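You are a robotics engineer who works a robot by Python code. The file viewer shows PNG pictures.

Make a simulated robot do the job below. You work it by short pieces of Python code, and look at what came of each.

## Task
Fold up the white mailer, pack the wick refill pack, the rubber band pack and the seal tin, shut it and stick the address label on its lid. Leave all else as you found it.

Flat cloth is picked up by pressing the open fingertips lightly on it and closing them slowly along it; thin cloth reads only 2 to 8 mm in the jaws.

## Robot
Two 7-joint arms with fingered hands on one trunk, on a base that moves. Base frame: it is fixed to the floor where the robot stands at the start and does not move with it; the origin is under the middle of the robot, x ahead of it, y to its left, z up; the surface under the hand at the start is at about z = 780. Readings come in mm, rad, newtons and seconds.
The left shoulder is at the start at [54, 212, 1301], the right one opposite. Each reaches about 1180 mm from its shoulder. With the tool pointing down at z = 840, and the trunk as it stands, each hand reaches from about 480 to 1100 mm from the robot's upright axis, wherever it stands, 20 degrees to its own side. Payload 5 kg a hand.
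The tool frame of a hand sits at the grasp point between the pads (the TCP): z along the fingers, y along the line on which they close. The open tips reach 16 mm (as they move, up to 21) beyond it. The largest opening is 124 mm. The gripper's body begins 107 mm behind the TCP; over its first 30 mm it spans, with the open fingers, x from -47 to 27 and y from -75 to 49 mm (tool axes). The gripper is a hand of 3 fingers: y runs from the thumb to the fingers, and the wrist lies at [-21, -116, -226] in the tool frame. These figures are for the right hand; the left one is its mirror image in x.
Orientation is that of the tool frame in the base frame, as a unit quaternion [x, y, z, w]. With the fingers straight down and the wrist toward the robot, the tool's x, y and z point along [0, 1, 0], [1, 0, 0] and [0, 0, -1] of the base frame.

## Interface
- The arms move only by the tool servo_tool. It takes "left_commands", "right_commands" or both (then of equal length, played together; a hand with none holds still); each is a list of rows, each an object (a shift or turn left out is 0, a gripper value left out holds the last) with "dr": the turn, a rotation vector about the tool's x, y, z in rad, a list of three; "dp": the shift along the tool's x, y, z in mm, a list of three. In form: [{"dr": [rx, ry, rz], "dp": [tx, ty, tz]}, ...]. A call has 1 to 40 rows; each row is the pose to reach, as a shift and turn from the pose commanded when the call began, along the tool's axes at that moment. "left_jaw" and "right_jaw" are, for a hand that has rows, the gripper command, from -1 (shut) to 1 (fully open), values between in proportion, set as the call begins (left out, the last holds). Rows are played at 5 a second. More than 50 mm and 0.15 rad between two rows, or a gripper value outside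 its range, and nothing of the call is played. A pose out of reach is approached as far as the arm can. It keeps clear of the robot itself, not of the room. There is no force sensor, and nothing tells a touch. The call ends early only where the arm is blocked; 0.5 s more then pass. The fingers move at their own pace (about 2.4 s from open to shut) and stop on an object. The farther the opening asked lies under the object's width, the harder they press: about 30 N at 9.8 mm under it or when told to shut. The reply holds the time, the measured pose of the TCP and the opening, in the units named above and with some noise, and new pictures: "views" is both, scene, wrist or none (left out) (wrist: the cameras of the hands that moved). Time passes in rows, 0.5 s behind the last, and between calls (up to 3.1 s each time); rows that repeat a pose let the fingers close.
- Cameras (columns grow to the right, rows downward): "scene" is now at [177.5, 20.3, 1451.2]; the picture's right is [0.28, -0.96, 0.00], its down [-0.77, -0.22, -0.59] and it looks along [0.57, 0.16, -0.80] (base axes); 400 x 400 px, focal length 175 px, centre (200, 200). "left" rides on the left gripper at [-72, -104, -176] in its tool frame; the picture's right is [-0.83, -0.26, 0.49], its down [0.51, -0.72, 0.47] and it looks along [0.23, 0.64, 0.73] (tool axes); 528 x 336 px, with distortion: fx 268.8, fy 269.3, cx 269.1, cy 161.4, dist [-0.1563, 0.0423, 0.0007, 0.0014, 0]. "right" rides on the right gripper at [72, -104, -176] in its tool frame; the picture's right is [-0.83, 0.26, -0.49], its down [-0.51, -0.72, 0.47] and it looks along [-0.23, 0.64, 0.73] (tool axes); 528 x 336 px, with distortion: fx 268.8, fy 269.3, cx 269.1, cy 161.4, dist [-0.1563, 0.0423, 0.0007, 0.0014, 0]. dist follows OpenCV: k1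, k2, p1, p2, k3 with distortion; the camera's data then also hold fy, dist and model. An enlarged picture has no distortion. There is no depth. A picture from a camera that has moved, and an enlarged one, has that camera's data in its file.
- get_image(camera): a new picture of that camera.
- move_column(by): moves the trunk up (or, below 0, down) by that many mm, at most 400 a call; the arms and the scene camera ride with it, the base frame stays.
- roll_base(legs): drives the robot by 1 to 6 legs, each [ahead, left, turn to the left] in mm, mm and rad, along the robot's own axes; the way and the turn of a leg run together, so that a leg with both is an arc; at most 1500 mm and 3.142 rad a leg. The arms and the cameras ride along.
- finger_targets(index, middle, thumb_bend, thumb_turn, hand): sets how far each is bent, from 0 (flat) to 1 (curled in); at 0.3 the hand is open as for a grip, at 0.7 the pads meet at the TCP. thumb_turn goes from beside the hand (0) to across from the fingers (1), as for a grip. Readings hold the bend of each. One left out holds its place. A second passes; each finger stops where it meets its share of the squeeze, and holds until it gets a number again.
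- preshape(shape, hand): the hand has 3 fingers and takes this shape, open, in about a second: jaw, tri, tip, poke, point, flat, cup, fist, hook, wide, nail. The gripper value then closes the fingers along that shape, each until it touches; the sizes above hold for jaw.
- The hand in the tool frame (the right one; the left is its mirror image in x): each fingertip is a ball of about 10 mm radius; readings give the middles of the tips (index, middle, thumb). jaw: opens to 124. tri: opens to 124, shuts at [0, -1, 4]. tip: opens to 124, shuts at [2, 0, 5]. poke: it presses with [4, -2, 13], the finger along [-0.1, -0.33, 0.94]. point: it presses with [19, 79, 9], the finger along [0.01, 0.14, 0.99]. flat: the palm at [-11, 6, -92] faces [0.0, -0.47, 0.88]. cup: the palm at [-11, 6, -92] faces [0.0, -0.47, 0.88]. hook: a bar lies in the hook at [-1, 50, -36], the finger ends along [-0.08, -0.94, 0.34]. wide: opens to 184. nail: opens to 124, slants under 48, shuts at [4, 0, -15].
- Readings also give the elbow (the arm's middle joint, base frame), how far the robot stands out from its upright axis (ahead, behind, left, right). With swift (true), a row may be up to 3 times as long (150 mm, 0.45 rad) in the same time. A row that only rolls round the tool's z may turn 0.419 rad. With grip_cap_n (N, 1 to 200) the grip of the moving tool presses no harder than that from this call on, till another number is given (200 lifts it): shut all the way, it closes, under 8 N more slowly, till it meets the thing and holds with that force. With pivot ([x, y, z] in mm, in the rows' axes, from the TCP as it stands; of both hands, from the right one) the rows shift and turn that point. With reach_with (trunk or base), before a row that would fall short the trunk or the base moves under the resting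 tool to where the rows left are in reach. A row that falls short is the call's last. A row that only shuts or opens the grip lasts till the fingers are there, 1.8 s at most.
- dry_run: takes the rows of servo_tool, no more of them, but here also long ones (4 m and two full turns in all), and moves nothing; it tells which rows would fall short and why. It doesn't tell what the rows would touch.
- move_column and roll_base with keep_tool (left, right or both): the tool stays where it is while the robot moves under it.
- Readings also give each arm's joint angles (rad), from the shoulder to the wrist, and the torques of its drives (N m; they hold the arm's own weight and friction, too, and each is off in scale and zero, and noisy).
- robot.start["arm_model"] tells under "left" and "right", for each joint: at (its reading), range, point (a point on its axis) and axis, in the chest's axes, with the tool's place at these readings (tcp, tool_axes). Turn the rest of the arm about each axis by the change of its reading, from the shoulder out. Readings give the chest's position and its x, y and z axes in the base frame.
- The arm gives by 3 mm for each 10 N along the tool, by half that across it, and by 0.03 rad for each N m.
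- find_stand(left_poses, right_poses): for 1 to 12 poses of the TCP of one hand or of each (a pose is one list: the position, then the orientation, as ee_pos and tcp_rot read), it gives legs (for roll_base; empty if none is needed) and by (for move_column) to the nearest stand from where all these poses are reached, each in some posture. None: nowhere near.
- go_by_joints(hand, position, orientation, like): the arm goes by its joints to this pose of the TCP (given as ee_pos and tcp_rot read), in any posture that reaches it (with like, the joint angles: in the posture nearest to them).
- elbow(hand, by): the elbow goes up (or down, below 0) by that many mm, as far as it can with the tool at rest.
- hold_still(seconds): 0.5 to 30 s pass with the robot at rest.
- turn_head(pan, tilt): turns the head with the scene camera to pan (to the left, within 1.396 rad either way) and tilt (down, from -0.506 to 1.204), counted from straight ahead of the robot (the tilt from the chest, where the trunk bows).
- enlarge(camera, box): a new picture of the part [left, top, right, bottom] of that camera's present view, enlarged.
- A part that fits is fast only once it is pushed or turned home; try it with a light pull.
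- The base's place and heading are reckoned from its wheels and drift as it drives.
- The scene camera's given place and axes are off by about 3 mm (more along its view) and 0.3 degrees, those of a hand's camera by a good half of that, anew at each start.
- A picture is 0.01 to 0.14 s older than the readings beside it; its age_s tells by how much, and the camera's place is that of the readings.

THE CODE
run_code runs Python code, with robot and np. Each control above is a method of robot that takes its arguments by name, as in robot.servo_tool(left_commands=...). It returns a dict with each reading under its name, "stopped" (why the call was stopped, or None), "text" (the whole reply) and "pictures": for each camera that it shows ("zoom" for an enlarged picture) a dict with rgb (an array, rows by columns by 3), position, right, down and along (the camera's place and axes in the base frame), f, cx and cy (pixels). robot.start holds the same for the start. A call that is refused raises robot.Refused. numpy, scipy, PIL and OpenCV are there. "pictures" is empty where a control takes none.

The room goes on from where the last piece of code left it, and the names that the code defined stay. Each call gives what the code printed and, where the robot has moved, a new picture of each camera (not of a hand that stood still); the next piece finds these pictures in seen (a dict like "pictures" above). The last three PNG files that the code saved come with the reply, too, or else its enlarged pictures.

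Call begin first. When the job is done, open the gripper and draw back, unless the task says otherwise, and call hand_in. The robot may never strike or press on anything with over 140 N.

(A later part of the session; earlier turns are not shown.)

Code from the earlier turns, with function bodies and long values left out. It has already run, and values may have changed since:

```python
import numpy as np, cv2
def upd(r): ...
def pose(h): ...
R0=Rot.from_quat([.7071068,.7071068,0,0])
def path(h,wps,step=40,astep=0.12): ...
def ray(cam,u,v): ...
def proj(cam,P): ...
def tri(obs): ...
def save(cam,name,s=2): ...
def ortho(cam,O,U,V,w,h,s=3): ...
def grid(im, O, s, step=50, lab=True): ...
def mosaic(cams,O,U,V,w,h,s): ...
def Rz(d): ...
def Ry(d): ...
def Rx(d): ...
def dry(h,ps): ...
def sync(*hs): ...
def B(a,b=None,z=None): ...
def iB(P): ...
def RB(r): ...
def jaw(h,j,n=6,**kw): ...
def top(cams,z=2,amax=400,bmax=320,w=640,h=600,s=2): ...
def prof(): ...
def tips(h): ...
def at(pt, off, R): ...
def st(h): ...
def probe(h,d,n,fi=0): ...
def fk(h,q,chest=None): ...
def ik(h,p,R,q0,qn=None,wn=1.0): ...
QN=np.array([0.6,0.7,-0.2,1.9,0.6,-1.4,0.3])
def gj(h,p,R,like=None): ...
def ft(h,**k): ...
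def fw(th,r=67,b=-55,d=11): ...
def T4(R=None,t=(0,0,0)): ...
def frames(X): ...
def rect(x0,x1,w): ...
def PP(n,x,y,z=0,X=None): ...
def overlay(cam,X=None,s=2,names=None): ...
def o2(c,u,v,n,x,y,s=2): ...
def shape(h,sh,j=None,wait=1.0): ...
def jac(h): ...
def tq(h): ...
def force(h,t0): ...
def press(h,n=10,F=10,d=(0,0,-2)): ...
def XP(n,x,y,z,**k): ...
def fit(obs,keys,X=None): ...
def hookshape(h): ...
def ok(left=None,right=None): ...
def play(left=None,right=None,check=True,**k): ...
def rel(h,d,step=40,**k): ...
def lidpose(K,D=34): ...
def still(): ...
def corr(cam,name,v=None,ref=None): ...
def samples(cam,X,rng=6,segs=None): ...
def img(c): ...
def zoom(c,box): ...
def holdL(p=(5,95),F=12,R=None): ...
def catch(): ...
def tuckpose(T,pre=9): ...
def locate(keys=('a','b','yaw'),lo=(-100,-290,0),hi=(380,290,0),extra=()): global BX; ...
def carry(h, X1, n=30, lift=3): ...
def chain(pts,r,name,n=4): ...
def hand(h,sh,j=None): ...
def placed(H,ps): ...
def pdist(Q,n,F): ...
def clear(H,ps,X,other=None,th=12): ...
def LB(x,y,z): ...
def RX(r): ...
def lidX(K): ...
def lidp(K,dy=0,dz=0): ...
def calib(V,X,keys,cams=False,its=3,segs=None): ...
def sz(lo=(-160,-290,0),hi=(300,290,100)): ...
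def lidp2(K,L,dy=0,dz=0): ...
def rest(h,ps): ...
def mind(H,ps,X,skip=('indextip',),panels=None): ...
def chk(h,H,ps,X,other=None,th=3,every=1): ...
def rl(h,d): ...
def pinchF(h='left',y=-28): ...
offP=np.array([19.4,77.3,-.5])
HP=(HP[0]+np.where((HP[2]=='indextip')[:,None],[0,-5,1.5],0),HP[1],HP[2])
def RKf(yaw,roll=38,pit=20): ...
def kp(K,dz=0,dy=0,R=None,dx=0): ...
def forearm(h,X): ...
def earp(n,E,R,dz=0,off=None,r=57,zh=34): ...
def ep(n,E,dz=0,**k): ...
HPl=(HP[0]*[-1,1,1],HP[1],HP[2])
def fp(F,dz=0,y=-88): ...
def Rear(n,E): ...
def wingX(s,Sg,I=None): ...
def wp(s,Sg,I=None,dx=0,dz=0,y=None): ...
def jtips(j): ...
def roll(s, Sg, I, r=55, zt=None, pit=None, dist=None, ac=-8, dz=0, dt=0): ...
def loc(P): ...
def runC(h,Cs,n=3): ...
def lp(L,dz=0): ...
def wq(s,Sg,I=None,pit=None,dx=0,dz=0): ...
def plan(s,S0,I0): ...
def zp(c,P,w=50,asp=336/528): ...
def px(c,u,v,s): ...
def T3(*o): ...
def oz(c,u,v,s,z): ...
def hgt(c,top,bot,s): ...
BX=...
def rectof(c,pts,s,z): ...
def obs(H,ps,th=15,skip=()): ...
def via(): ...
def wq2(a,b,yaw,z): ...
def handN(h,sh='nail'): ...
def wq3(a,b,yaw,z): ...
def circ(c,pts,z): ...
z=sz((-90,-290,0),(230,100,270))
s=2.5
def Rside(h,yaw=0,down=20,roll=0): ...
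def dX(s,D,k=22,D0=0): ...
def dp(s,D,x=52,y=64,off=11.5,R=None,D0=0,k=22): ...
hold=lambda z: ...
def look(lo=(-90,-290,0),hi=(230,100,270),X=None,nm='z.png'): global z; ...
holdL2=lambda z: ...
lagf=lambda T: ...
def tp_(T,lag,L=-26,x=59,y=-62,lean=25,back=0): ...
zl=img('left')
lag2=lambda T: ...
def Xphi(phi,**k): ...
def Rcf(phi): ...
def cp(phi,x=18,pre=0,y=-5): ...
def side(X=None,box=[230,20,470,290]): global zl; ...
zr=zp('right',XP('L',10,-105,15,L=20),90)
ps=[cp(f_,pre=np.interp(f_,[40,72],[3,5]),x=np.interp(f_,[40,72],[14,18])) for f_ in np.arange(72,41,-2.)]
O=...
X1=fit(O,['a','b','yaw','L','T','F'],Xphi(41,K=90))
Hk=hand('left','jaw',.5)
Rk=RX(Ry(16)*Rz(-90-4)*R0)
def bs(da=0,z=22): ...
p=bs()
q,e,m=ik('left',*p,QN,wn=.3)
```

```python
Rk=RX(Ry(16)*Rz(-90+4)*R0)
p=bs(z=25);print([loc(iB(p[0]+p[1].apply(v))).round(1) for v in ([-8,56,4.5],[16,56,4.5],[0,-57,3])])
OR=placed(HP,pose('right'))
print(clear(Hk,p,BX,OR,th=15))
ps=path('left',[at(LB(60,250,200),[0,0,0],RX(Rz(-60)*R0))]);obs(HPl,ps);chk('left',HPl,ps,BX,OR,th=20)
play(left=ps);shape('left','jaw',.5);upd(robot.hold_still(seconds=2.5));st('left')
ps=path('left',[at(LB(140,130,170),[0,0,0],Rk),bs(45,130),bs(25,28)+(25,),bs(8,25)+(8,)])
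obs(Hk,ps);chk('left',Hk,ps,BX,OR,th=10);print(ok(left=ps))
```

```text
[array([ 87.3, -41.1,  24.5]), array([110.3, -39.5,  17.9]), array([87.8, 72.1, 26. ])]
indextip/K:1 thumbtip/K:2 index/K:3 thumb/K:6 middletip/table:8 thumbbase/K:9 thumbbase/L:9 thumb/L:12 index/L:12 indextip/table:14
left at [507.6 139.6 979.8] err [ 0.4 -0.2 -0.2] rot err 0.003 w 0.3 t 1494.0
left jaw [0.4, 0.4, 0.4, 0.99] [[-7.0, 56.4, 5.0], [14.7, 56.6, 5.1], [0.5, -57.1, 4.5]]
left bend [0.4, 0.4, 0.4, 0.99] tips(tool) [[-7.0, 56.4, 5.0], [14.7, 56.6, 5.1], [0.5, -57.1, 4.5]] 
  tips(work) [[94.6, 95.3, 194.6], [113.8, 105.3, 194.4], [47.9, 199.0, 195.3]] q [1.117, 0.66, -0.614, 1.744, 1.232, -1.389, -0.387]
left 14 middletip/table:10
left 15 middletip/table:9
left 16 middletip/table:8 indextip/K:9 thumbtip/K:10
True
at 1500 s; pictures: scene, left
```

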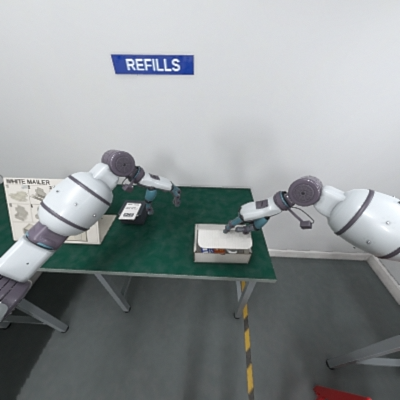

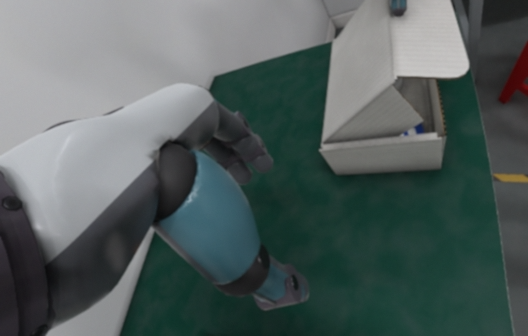

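```python
zl=zoom('left',[300,20,490,190]);save(overlay(zl,BX),'zl.png',1);zl1=zl
play(left=ps);st('left')
zl=img('left');save(overlay(zl,BX),'zl2.png',1)
```

```text
left at [579.1 -87.9 807.7] err [ 1.4 -0.2 -0. ] rot err 0.007 w 93.0 t 1504.3
left bend [0.4, 0.4, 0.4, 0.99] tips(tool) [[-7.0, 56.4, 5.0], [14.9, 55.8, 5.2], [0.5, -57.1, 4.5]] 
  tips(work) [[101.7, -144.2, 23.9], [122.7, -142.9, 17.7], [105.7, -30.5, 24.2]] q [1.274, 0.108, -0.824, 0.909, 1.346, -1.447, -0.934]
at 1504 s; pictures: scene, right, left, zl.png, zl2.png
```

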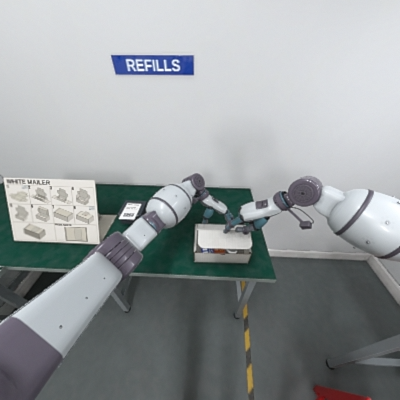

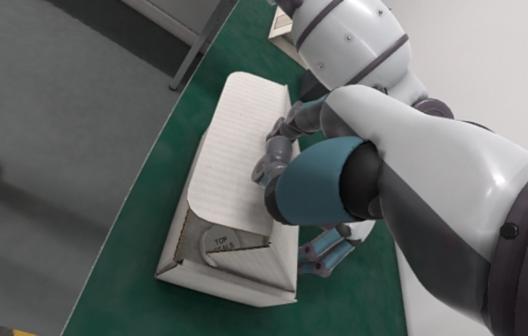

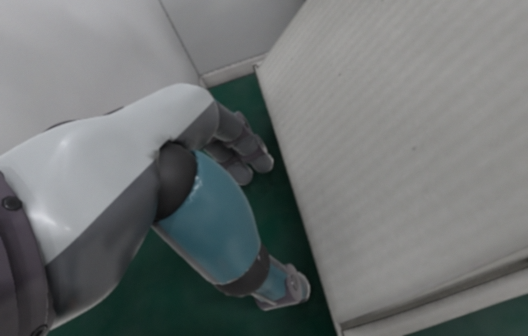

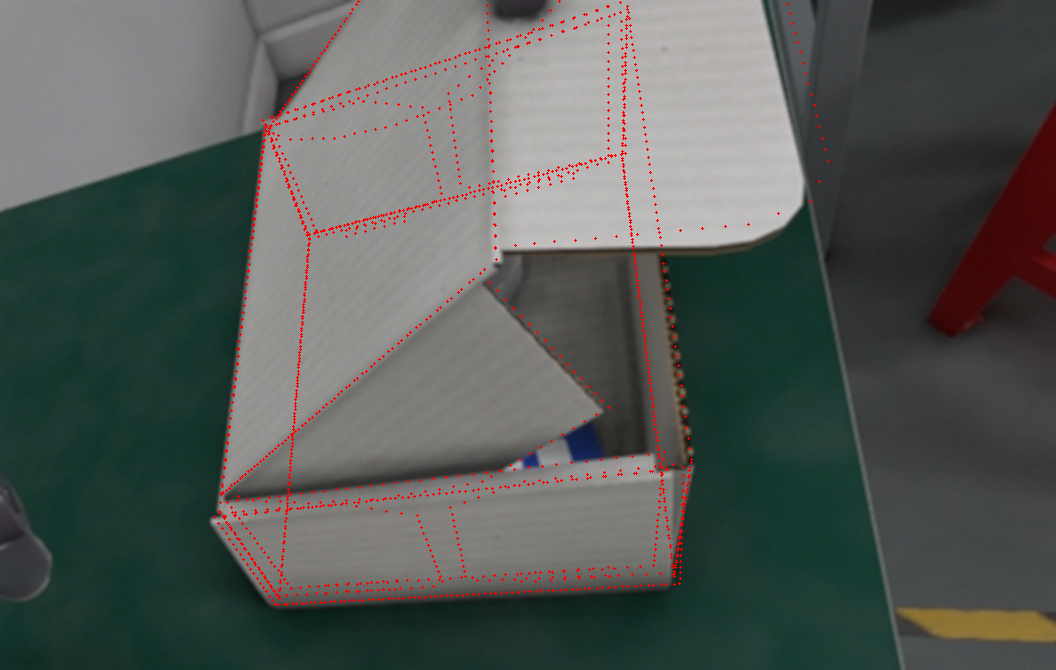

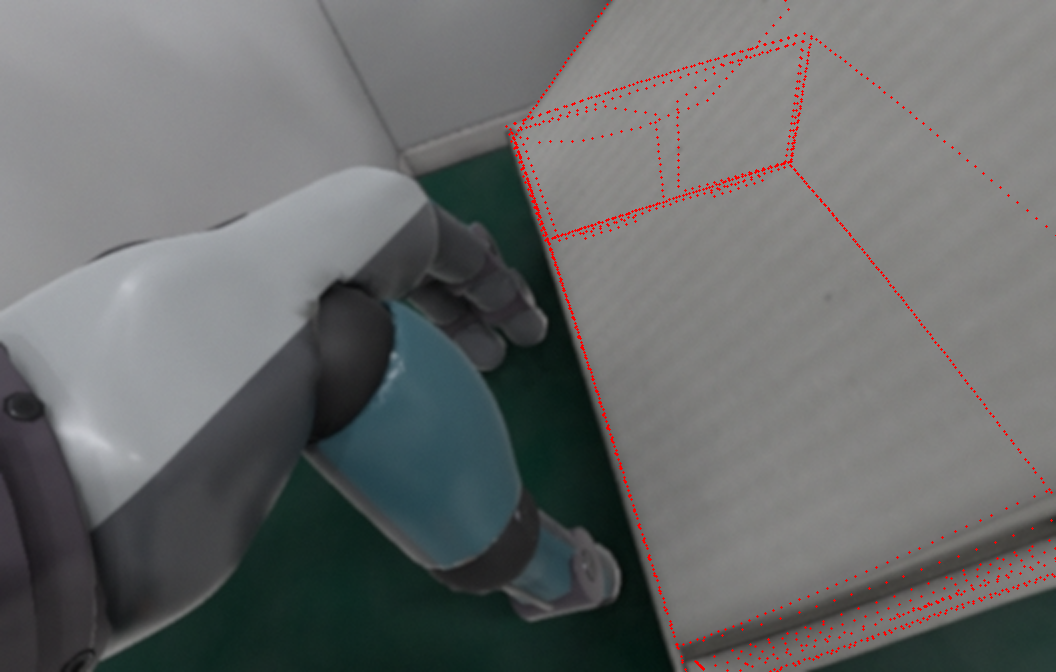

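```python
O3=[o2(zl1,497,261,'L',144.5,105),o2(zl1,806,183,'T',73.5,82),o2(zl1,745,249,'T',55,100.5),o2(zl1,605,409,'DL',69,-115),o2(zl1,272,606,'base',74.5,116.5),o2(zl1,671,587,'base',-74.5,116.5),o2(zl1,690,464,'F',78.5,-112.5)]
X1=fit(O+O3,['a','b','yaw','L','T','F']);BX.update(X1)
play(left=[bs(k,25) for k in (6,4,2,1)]);st('left')
zl=zoom('left',[220,120,360,330]);save(zl,'zl.png',2)
```

```text
{'a': 6.8, 'b': -98.9, 'yaw': -1.8, 'L': 49.5, 'T': 57.7, 'F': 86.8} res [-0.   0.7 -0.6  0.3  3.3  0.8 -1.4 -0.4 -0.6  0.4 -0.7  2.2 -1.2  2.2 -2.  -1.2 -1.4 -0.5 -0.2 -0.8 -1.6 -1.1 -1.5  0.4  3.5  1.8 -4.  -3.1  0.2 -0.   2.2
  0.6  0.6 -0.2  0.2 -1.9]
left at [572.1 -88.7 808.8] err [ 0.5 -0.7  1.1] rot err 0.007 w 93.0 t 1506.3
left bend [0.4, 0.4, 0.4, 0.99] tips(tool) [[-7.0, 56.4, 5.0], [14.9, 55.8, 5.2], [0.5, -57.1, 4.5]] 
  tips(work) [[94.6, -143.9, 25.0], [115.6, -142.5, 18.8], [98.6, -30.2, 25.3]] q [1.258, 0.124, -0.824, 0.953, 1.342, -1.45, -0.911]
at 1506 s; pictures: scene, right, left, zl.png
```

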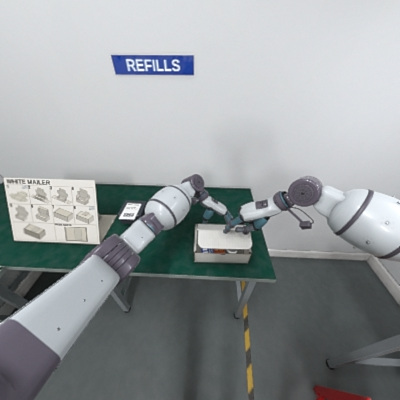

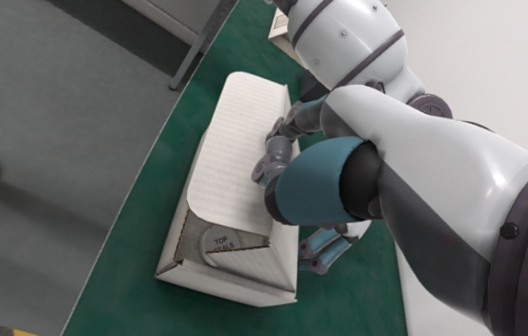

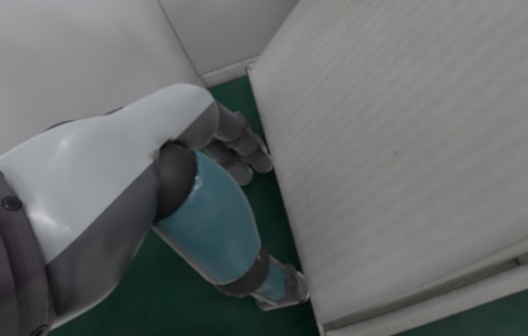

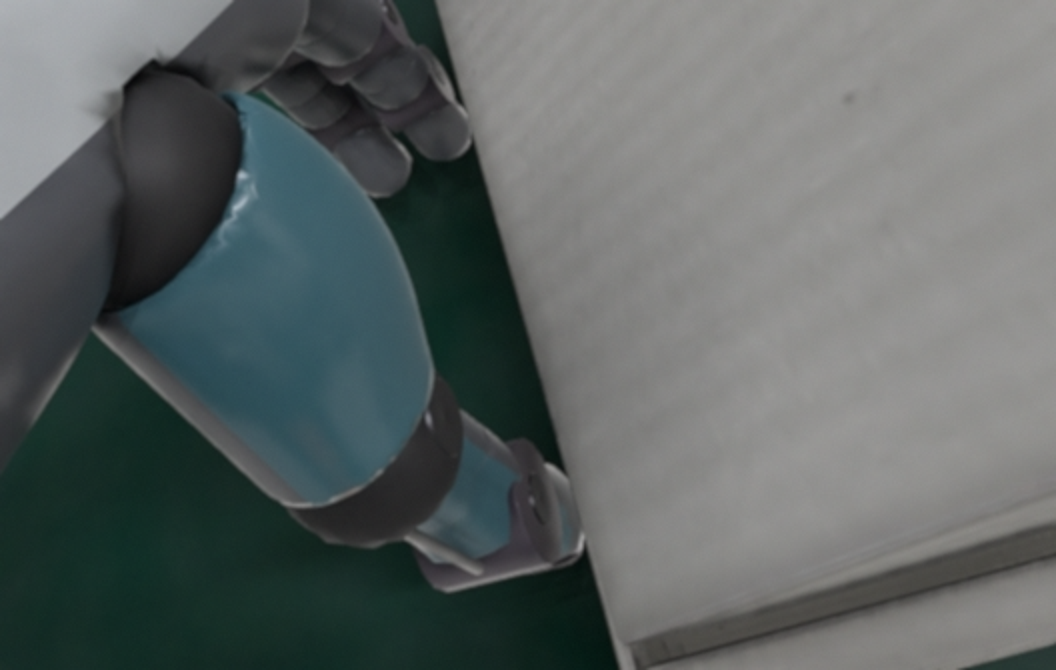

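```python
OK_=placed(Hk,pose('left'))
def Rr(roll): return RX(Ry(roll)*Rz(78)*Ry(-3)*R0)
def tk(phi,T,x,roll,pre=0,y=-2,K=90): return at(PP('T',x,y,-(11.5-pre),Xphi(phi,T=T,K=K)),offP,Rr(roll))
def tipT(X,h='right'): return (np.linalg.inv(frames(X)['T'])@np.r_[tips(h)[0],1])[:3].round(1)
print(tipT(BX))
ks=np.linspace(0,1,15)[1:]
ps=[tk(41+5*k,59+8*k,11+52*k,-7-33*k,pre=1) for k in ks]
chk('right',HP,ps,lambda i:Xphi(41+5*ks[i],T=59+8*ks[i]),OK_,th=9,every=3)
later=[tk(45,T,63-(T-67)*.17,-40) for T in range(70,101,5)]+[tk(f_,99,56,-40) for f_ in (40,35,30,25)]
print(clear(HP,later[-1],Xphi(25,T=99),OK_,th=15),ok(right=ps+later))
play(right=ps);st('right')
look((-130,-260,0),(130,70,200),X=Xphi(46,T=67))
zr=img('right');save(overlay(zr,Xphi(46,T=67)),'zr.png',1)
```

```text
[ 9.3 -4.5 -9.6]
right 0 indextip/T:-1 indextip/L:7
right 3 indextip/T:-1
right 6 indextip/T:-1
right 9 indextip/T:-1
right 12 indextip/T:-1
indextip/F:0 indextip/T:0 index/T:9 index/F:11 middle/T:11 True
right at [ 408.8 -205.8  949.2] err [-0.2  1.3  0.1] rot err 0.005 w 118.9 t 1509.6
right bend [0.29, 1.0, 0.99, 0.87] tips(tool) [[18.6, 77.2, -1.1], [-14.2, -9.0, -69.0], [22.4, 36.2, -32.1]] 
  tips(work) [[-81.3, -97.1, 171.5], [-115.1, -190.3, 228.8], [-110.9, -136.9, 185.5]] q [0.841, 1.227, -0.897, 2.323, 0.728, -0.506, -0.393]
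at 1510 s; pictures: scene, right, z.png, zr.png
```

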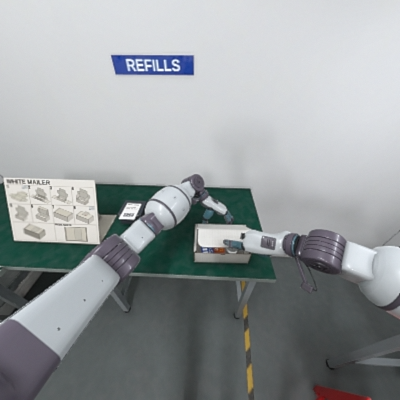

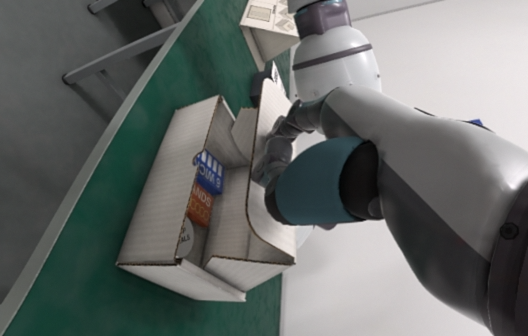

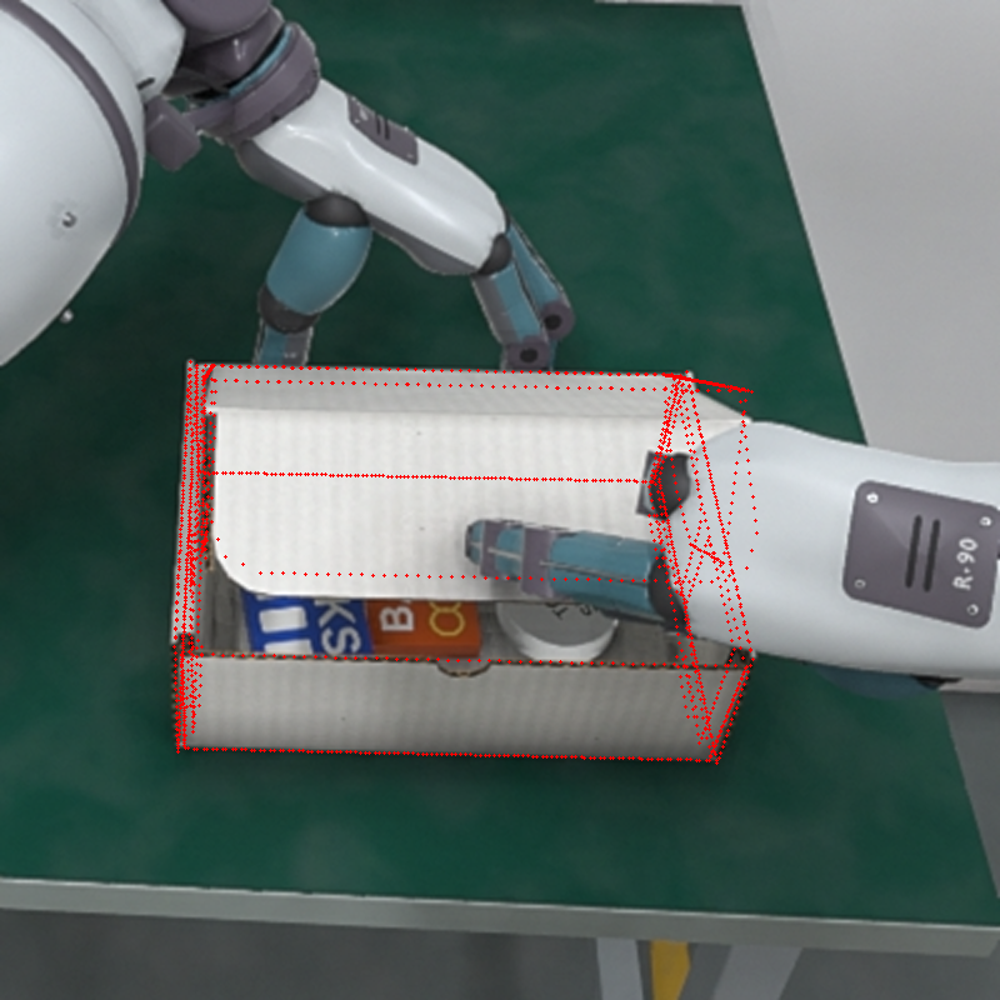

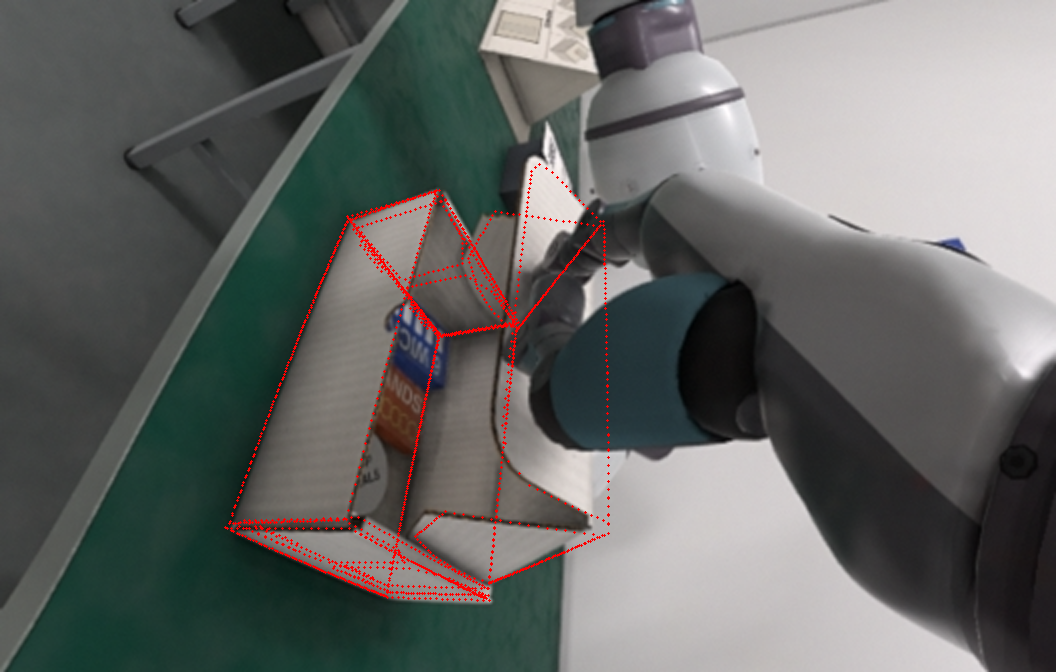

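```python
def fitLT(O,keys=('L','T'),X=None):
    X1=fit(O,list(keys),X or BX);print('phi',round(180-X1['K']-X1['L'],1),'tip in T',tipT(X1),'tuck tip',loc(PP('T',73.5,0,0,X1)).round(1),'F top',loc(PP('F',78.5,0,0,X1)).round(1));return X1
X1=fitLT([o2(z,205,409,'L',144.5,105,s),o2(z,262,594,'T',73.5,82,s),o2(zr,592,527,'L',144.5,-105),o2(zr,521,168,'T',73.5,82),o2(zr,494,420,'T',73.5,-82),o2(zr,440,512,'DR',69,115),o2(zr,483,215,'DL',69,-115)])
BX.update(X1)
ps=[tk(40.5,61.5,x_,-40,pre=1) for x_ in np.linspace(57,74,7)]
play(right=ps);st('right')
def both(X):
    global zr
    look((-130,-260,0),(130,70,200),X=X);zr=zoom('right',[100,60,330,310]);save(overlay(zr,X,names=['base','F','L','T','DL','DR']),'zr.png',1)
both(Xphi(40.5,T=61.5))
```

```text
{'L': 46.9, 'T': 62.0} res [-0.9 -3.9 -0.8 -1.3  1.2  1.4  1.1 -2.3 -2.4 -0.7 -4.8 -0.7  0.9 -1.7]
phi 43.1 tip in T [ 56.2  -1.  -12.1] tuck tip [-100.5    0.   154.4] F top [-78.8   0.   79.4]
right at [ 388.9 -208.9  935.3] err [-0.5  0.8  0.3] rot err 0.003 w 118.9 t 1511.2
right bend [0.29, 1.0, 0.99, 0.87] tips(tool) [[19.0, 77.4, -0.1], [-14.2, -9.0, -69.0], [22.4, 36.2, -32.1]] 
  tips(work) [[-101.1, -96.6, 156.8], [-135.1, -190.3, 214.9], [-131.0, -136.8, 171.7]] q [0.773, 1.239, -0.881, 2.349, 0.646, -0.489, -0.346]
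at 1511 s; pictures: scene, right, z.png, zr.png
```

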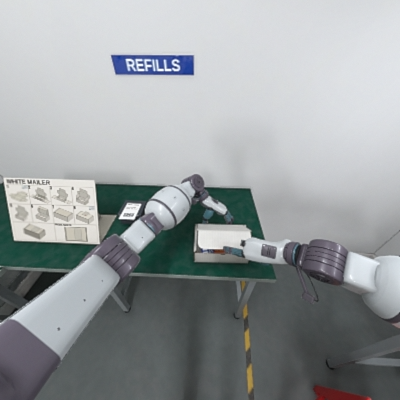

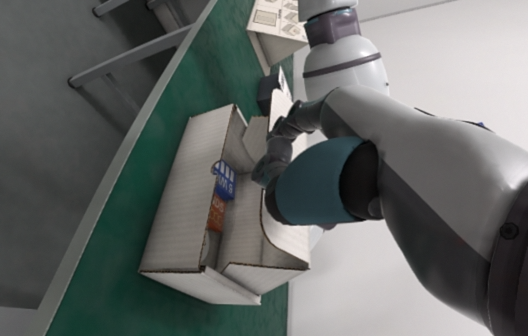

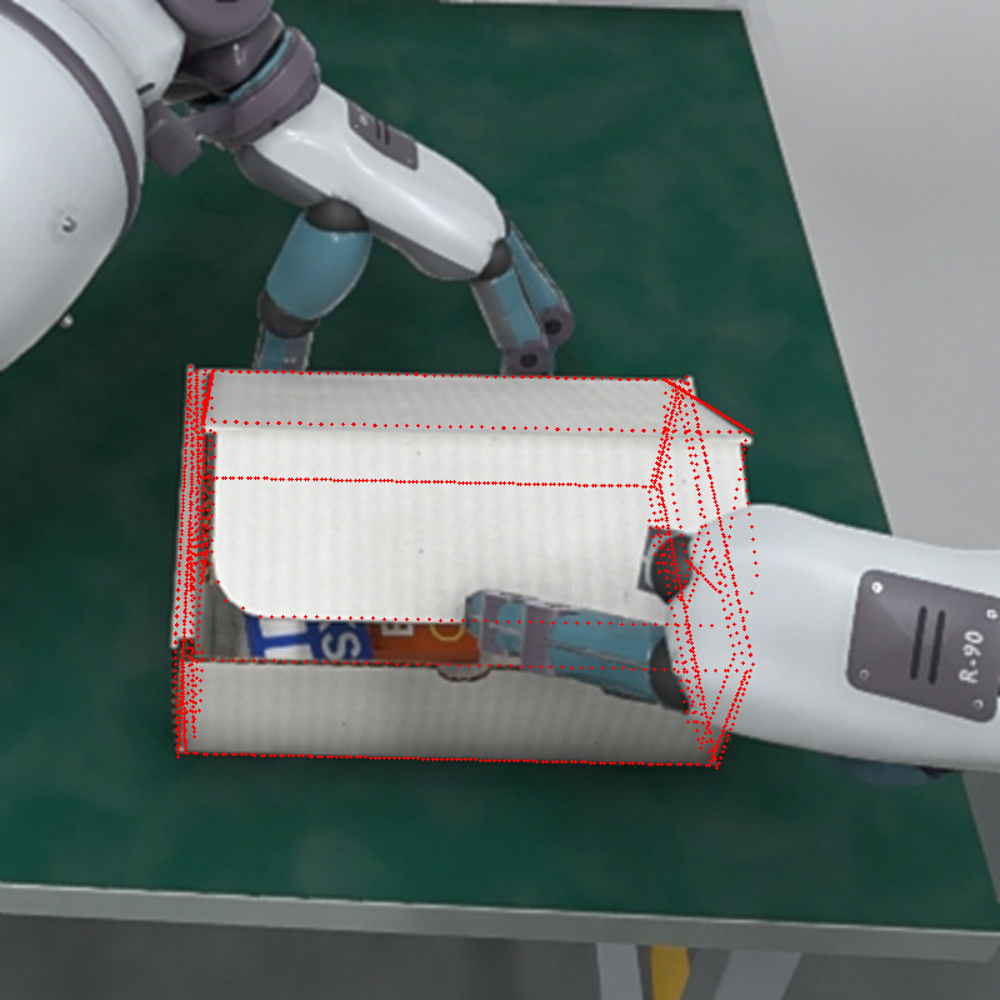

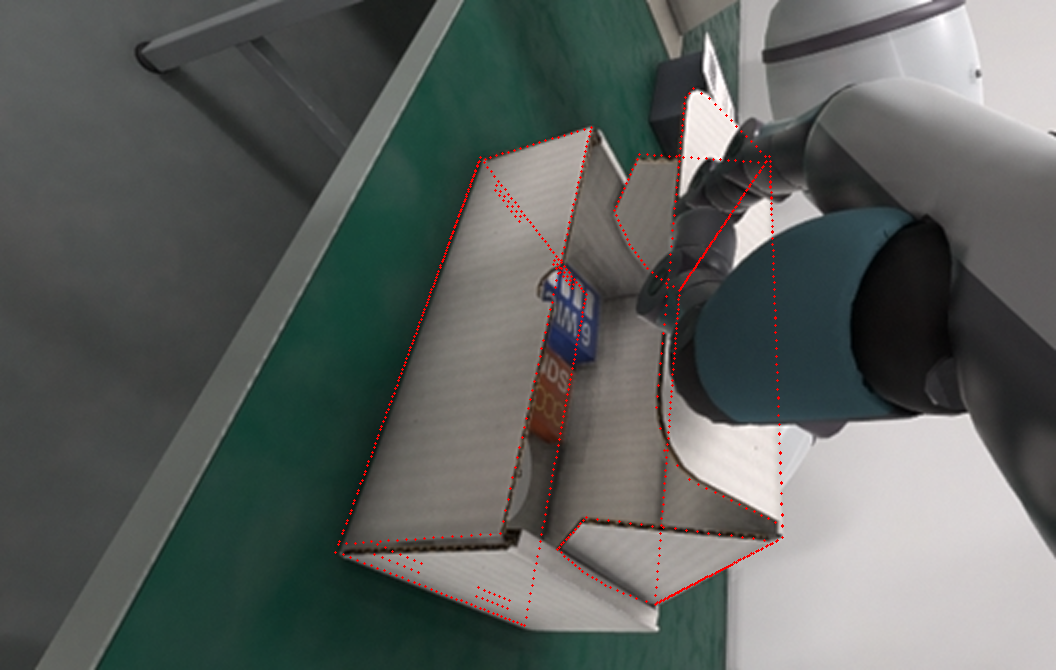

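```python
Ts=np.arange(63,83,2.)
ps=[tk(40.5+(T-62)*.1,T,74.5-(T-62)*.1,-40,pre=1+(T-62)*.05) for T in Ts]
play(right=ps);st('right')
both(Xphi(42.4,T=81))
```

```text
right at [ 401.9 -208.   918. ] err [-0.7 -0.1  0.5] rot err 0.005 w 0.0 t 1513.7
right bend [0.28, 1.0, 0.99, 0.87] tips(tool) [[19.1, 78.3, -0.9], [-14.2, -9.0, -69.0], [22.4, 36.2, -32.1]] 
  tips(work) [[-89.1, -97.0, 140.3], [-122.1, -191.9, 197.6], [-118.3, -138.3, 154.5]] q [0.784, 1.211, -0.906, 2.299, 0.66, -0.464, -0.386]
at 1514 s; pictures: scene, right, z.png, zr.png
```

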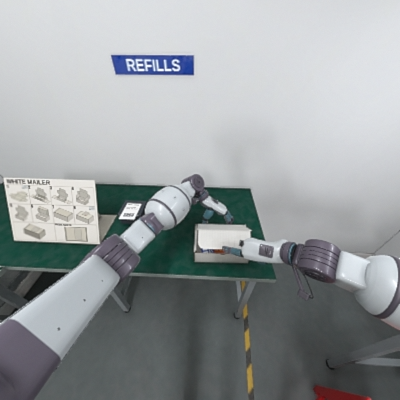

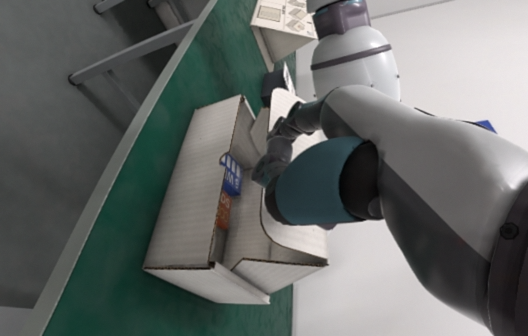

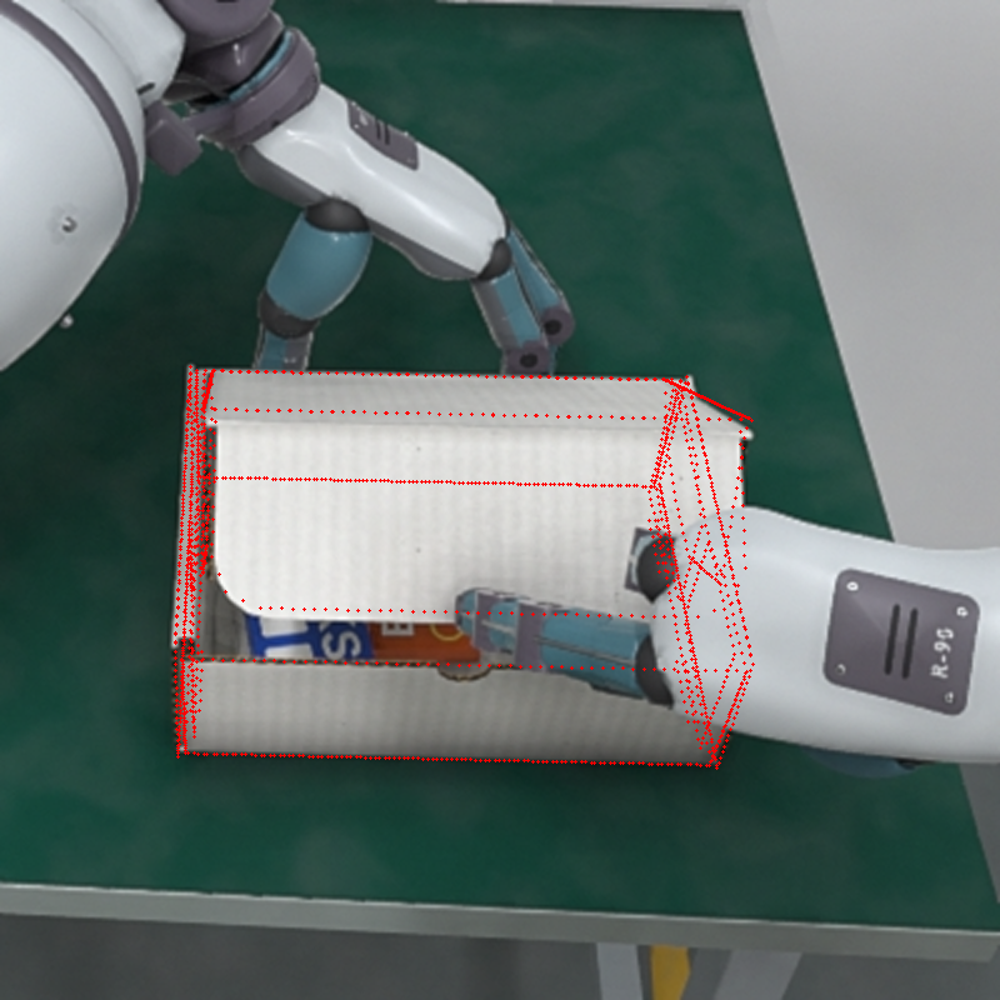

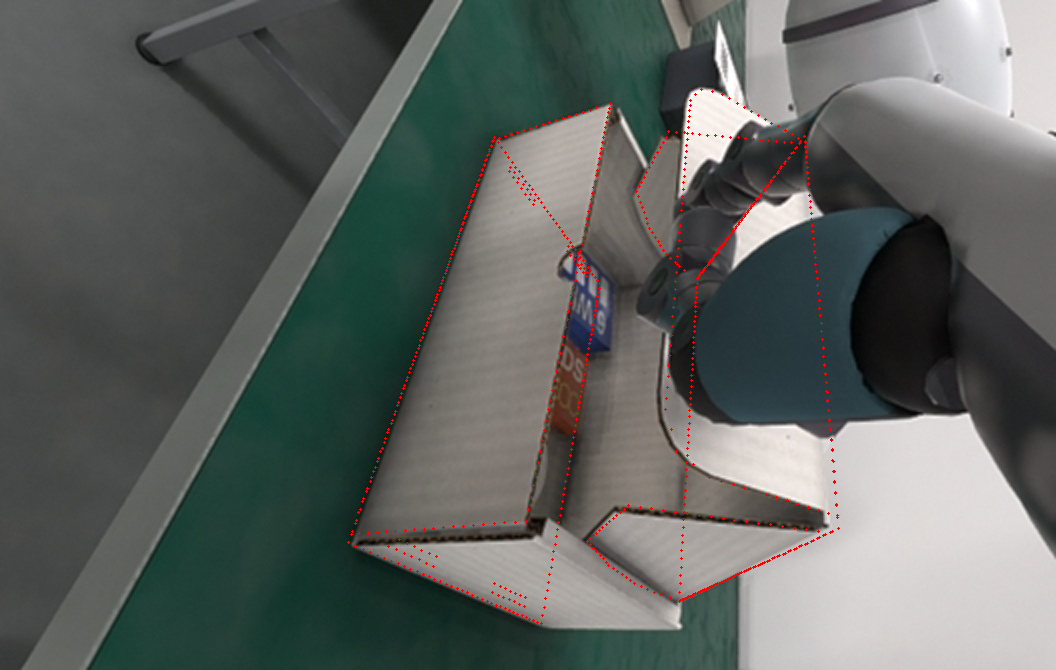

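```python
Ts=np.arange(83,97,2.)
ps=[tk(42.4-(T-81)*.1,T,72.6-(T-81)*.2,-40,pre=2) for T in Ts]
play(right=ps);st('right')
both(Xphi(40,T=93))
```

```text
right at [ 413.7 -205.7  901.7] err [-0.5  0.7 -0.1] rot err 0.007 w 0.0 t 1515.6
right bend [0.28, 1.0, 0.99, 0.87] tips(tool) [[19.0, 77.1, 0.4], [-14.2, -9.0, -69.0], [22.4, 36.2, -32.1]] 
  tips(work) [[-76.5, -97.8, 122.8], [-110.1, -191.6, 181.3], [-106.4, -138.0, 138.2]] q [0.794, 1.187, -0.927, 2.255, 0.672, -0.447, -0.417]
at 1516 s; pictures: scene, right, z.png, zr.png
```

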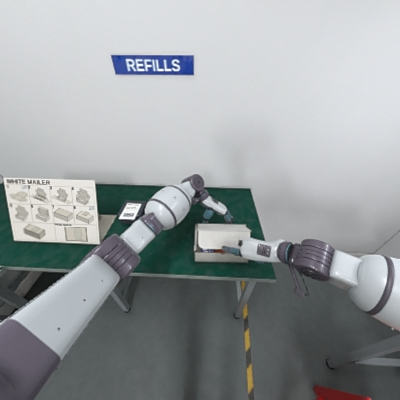

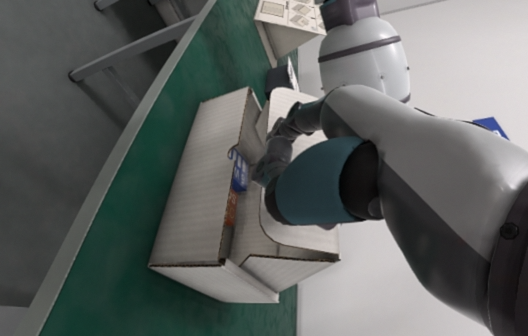

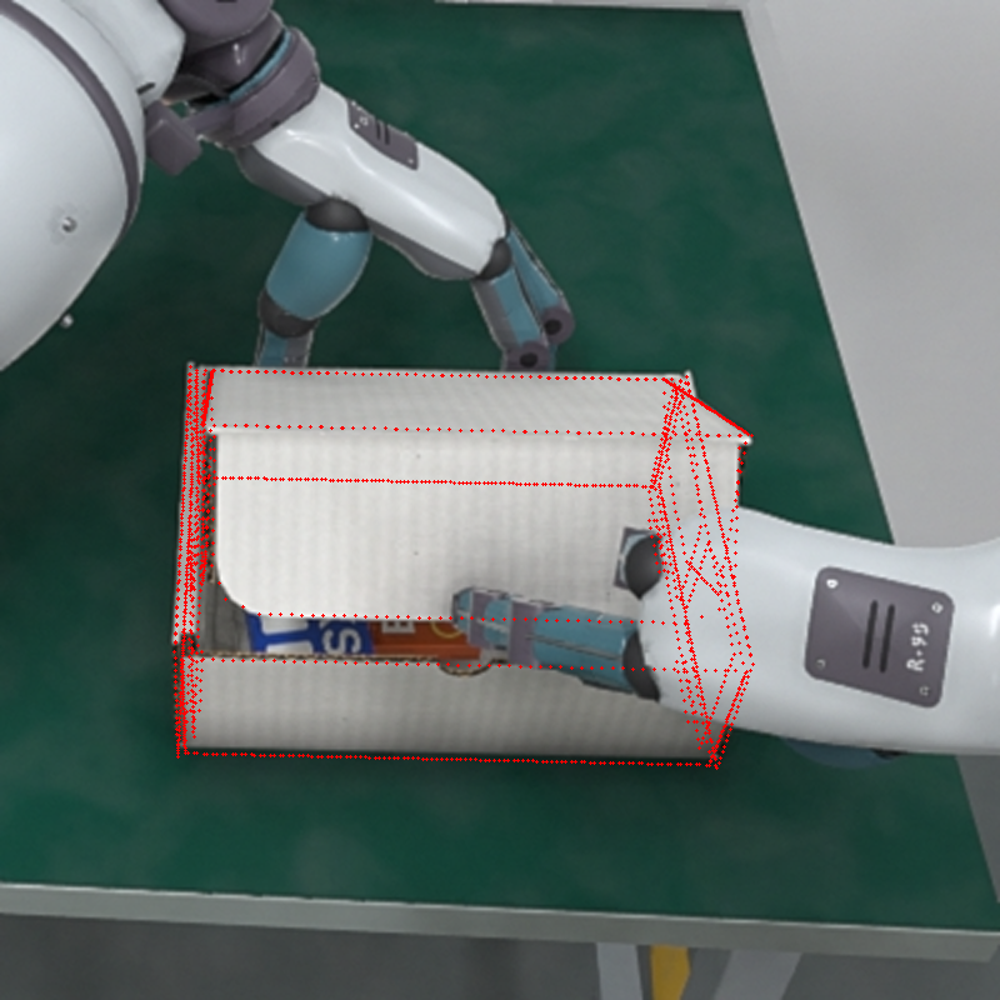

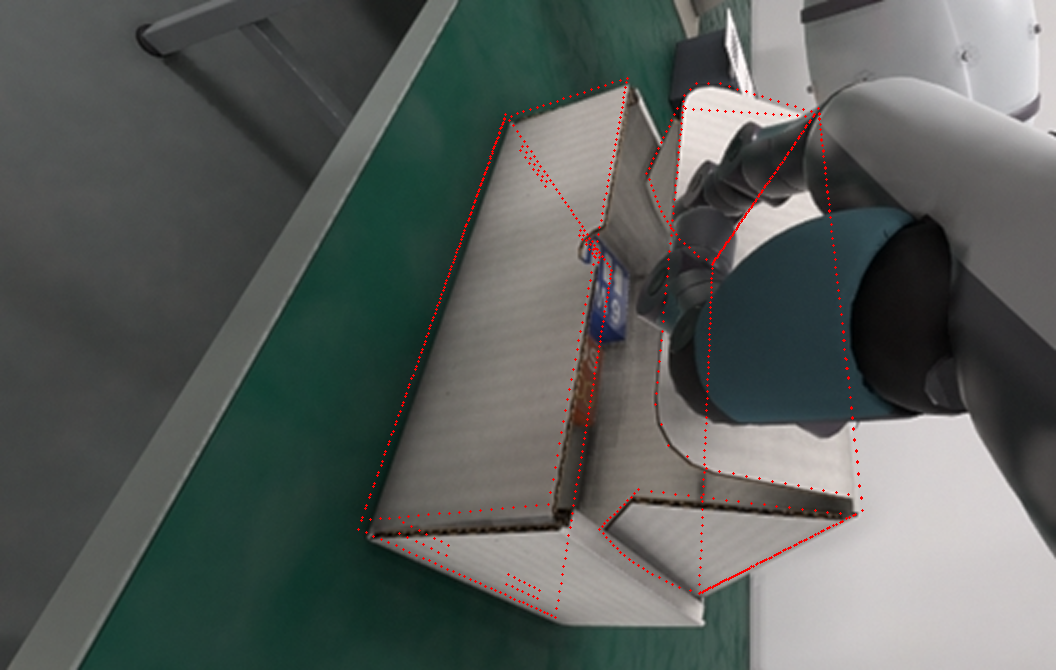

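```python
X1=fitLT([o2(z,205,431,'L',144.5,105,s),o2(z,752,441,'L',144.5,-105,s),o2(z,182,751,'base',-75.5,115.5,s),o2(z,714,762,'base',-75.5,-115.5,s),o2(z,262,615,'T',73.5,82,s),
  o2(zr,857,514,'L',144.5,-105),o2(zr,657,402,'T',73.5,-82),o2(zr,684,97,'T',73.5,82),o2(zr,632,498,'DR',69,115),o2(zr,372,536,'base',-75.5,-115.5),o2(zr,512,121,'base',-75.5,115.5),o2(zr,629,87,'F',78.5,-112.5),o2(zr,556,521,'F',78.5,112.5)],('a','b','yaw','L','T','F'))
BX.update(X1)
ps=[tk(40,T,69+(93-T)*.12,-40,pre=1) for T in np.arange(90,73,-3.)]+[tk(40+17*k,75,71-15*k,-40,pre=1) for k in np.linspace(0,1,12)[1:]]
chk('right',HP,ps[-1:],Xphi(57,T=75),OK_,th=12)
play(right=ps);st('right')
both(Xphi(55,T=76))
```

```text
{'a': 11.4, 'b': -99.9, 'yaw': -1.5, 'L': 51.5, 'T': 87.2, 'F': 88.1} res [ 0.2 -1.9 -0.5 -2.5 -0.5 -1.8  1.1 -2.5  0.1  1.3 -1.2  1.3 -1.4  1.6 -0.6 -2.1  0.8 -0.2 -3.7 -0.2 -2.1 -0.6  1.1  0.4  0.8 -2.8]
phi 38.5 tip in T [67.6 -0.2 -6.3] tuck tip [-82.4  -1.3 114.2] F top [-72.5  -1.2  79.5]
right 0 indextip/T:-1 index/T:9
right at [ 442.3 -202.5  972.4] err [0.6 1.4 0.6] rot err 0.004 w 119.1 t 1519.7
right bend [0.28, 1.0, 0.99, 0.87] tips(tool) [[18.8, 77.5, -0.1], [-14.2, -9.0, -69.0], [22.4, 36.2, -32.1]] 
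  tips(work) [[-47.8, -98.9, 194.3], [-81.4, -193.1, 251.9], [-77.6, -139.4, 208.9]] q [0.979, 1.208, -0.948, 2.272, 0.867, -0.524, -0.471]
at 1520 s; pictures: scene, right, z.png, zr.png
```

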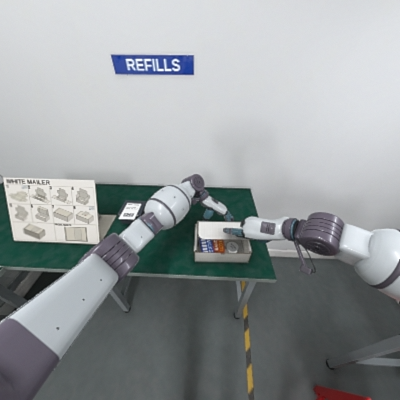

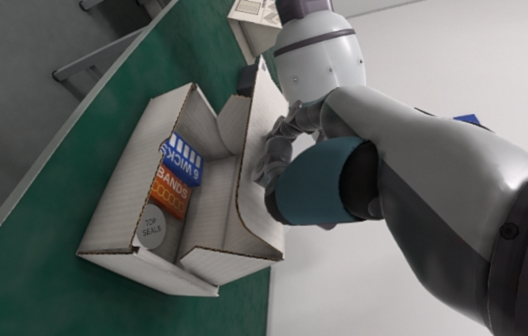

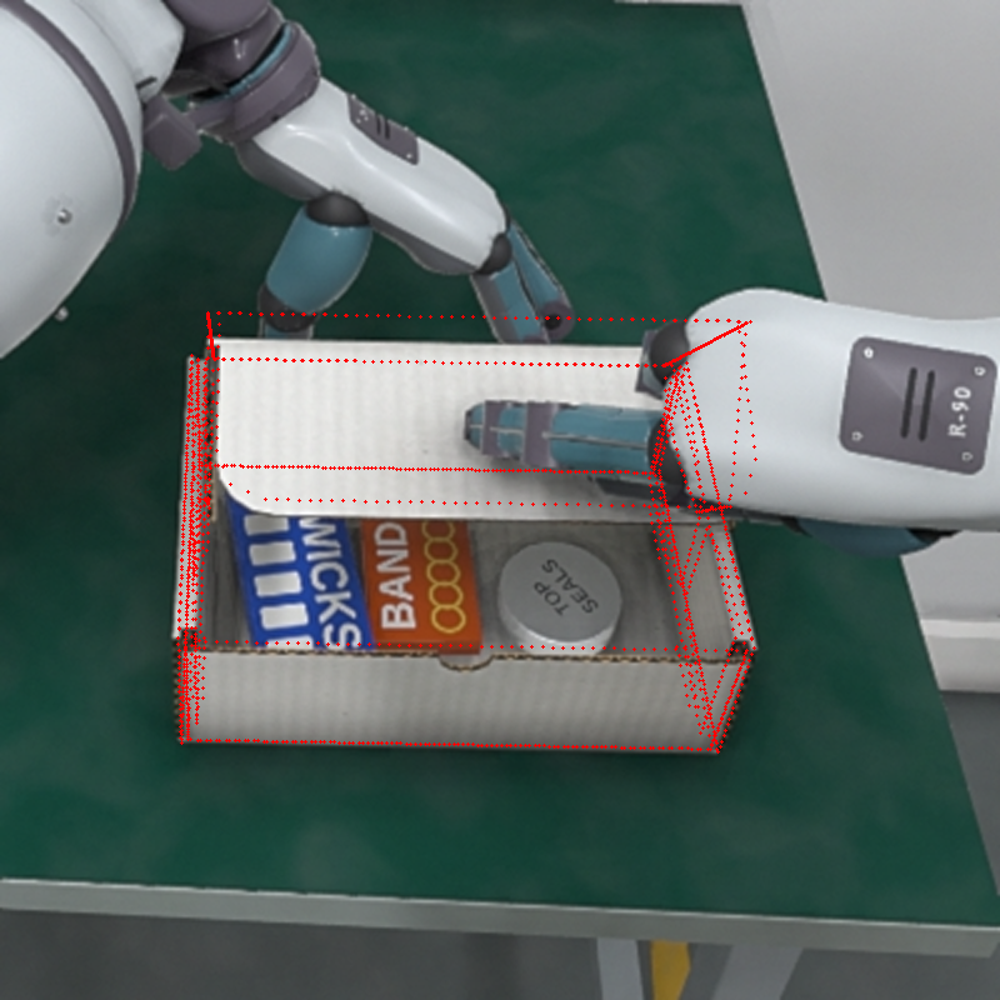

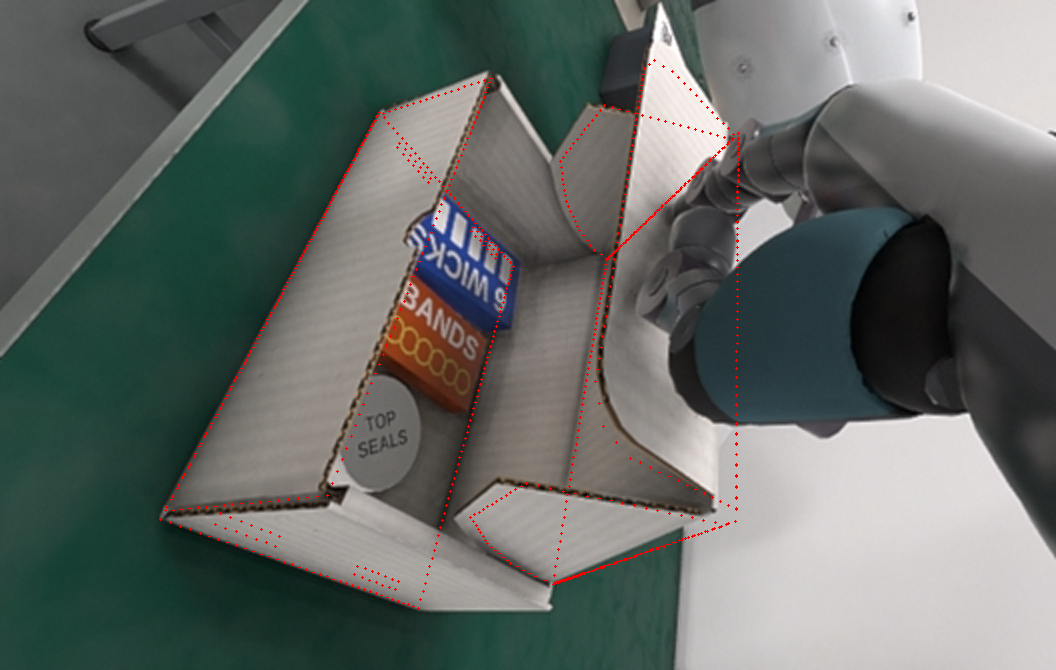

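```python
BX.update(a=10.7,F=87.3)
X1=fitLT([o2(z,208,338,'L',144.5,105,s),o2(z,265,513,'T',73.5,82,s),o2(zr,715,510,'L',144.5,-105),o2(zr,600,355,'T',73.5,-82),o2(zr,645,35,'T',73.5,82),o2(zr,497,480,'DR',69,115),o2(zr,590,105,'DL',69,-115)])
f0=90-X1['L'];x0=tipT(X1)[0]
ps=[tk(f0+(41-f0)*k,X1['T']+(64-X1['T'])*k,x0+(74-x0)*k,-40,pre=1,y=-1) for k in np.linspace(0,1,13)[1:]]
play(right=ps);st('right')
both(Xphi(41,T=64))
```

```text
{'L': 39.1, 'T': 60.8} res [-0.5  1.   0.1  0.6 -1.7  2.   0.2  1.5  2.   3.1  0.1  0.1 -2.2 -1.3]
phi 50.9 tip in T [40.9 -0.6 -9.8] tuck tip [-89.    0.  179.1] F top [-78.2   0.   79.4]
right at [ 396.1 -209.   934. ] err [0.9 0.3 0.5] rot err 0.005 w 0.0 t 1522.4
right bend [0.28, 1.0, 0.99, 0.87] tips(tool) [[18.8, 77.5, -0.1], [-14.2, -9.0, -69.0], [22.4, 36.2, -32.1]] 
  tips(work) [[-94.4, -97.9, 155.7], [-128.1, -191.9, 213.5], [-124.2, -138.3, 170.4]] q [0.812, 1.241, -0.916, 2.334, 0.66, -0.471, -0.353]
at 1522 s; pictures: scene, right, z.png, zr.png
```

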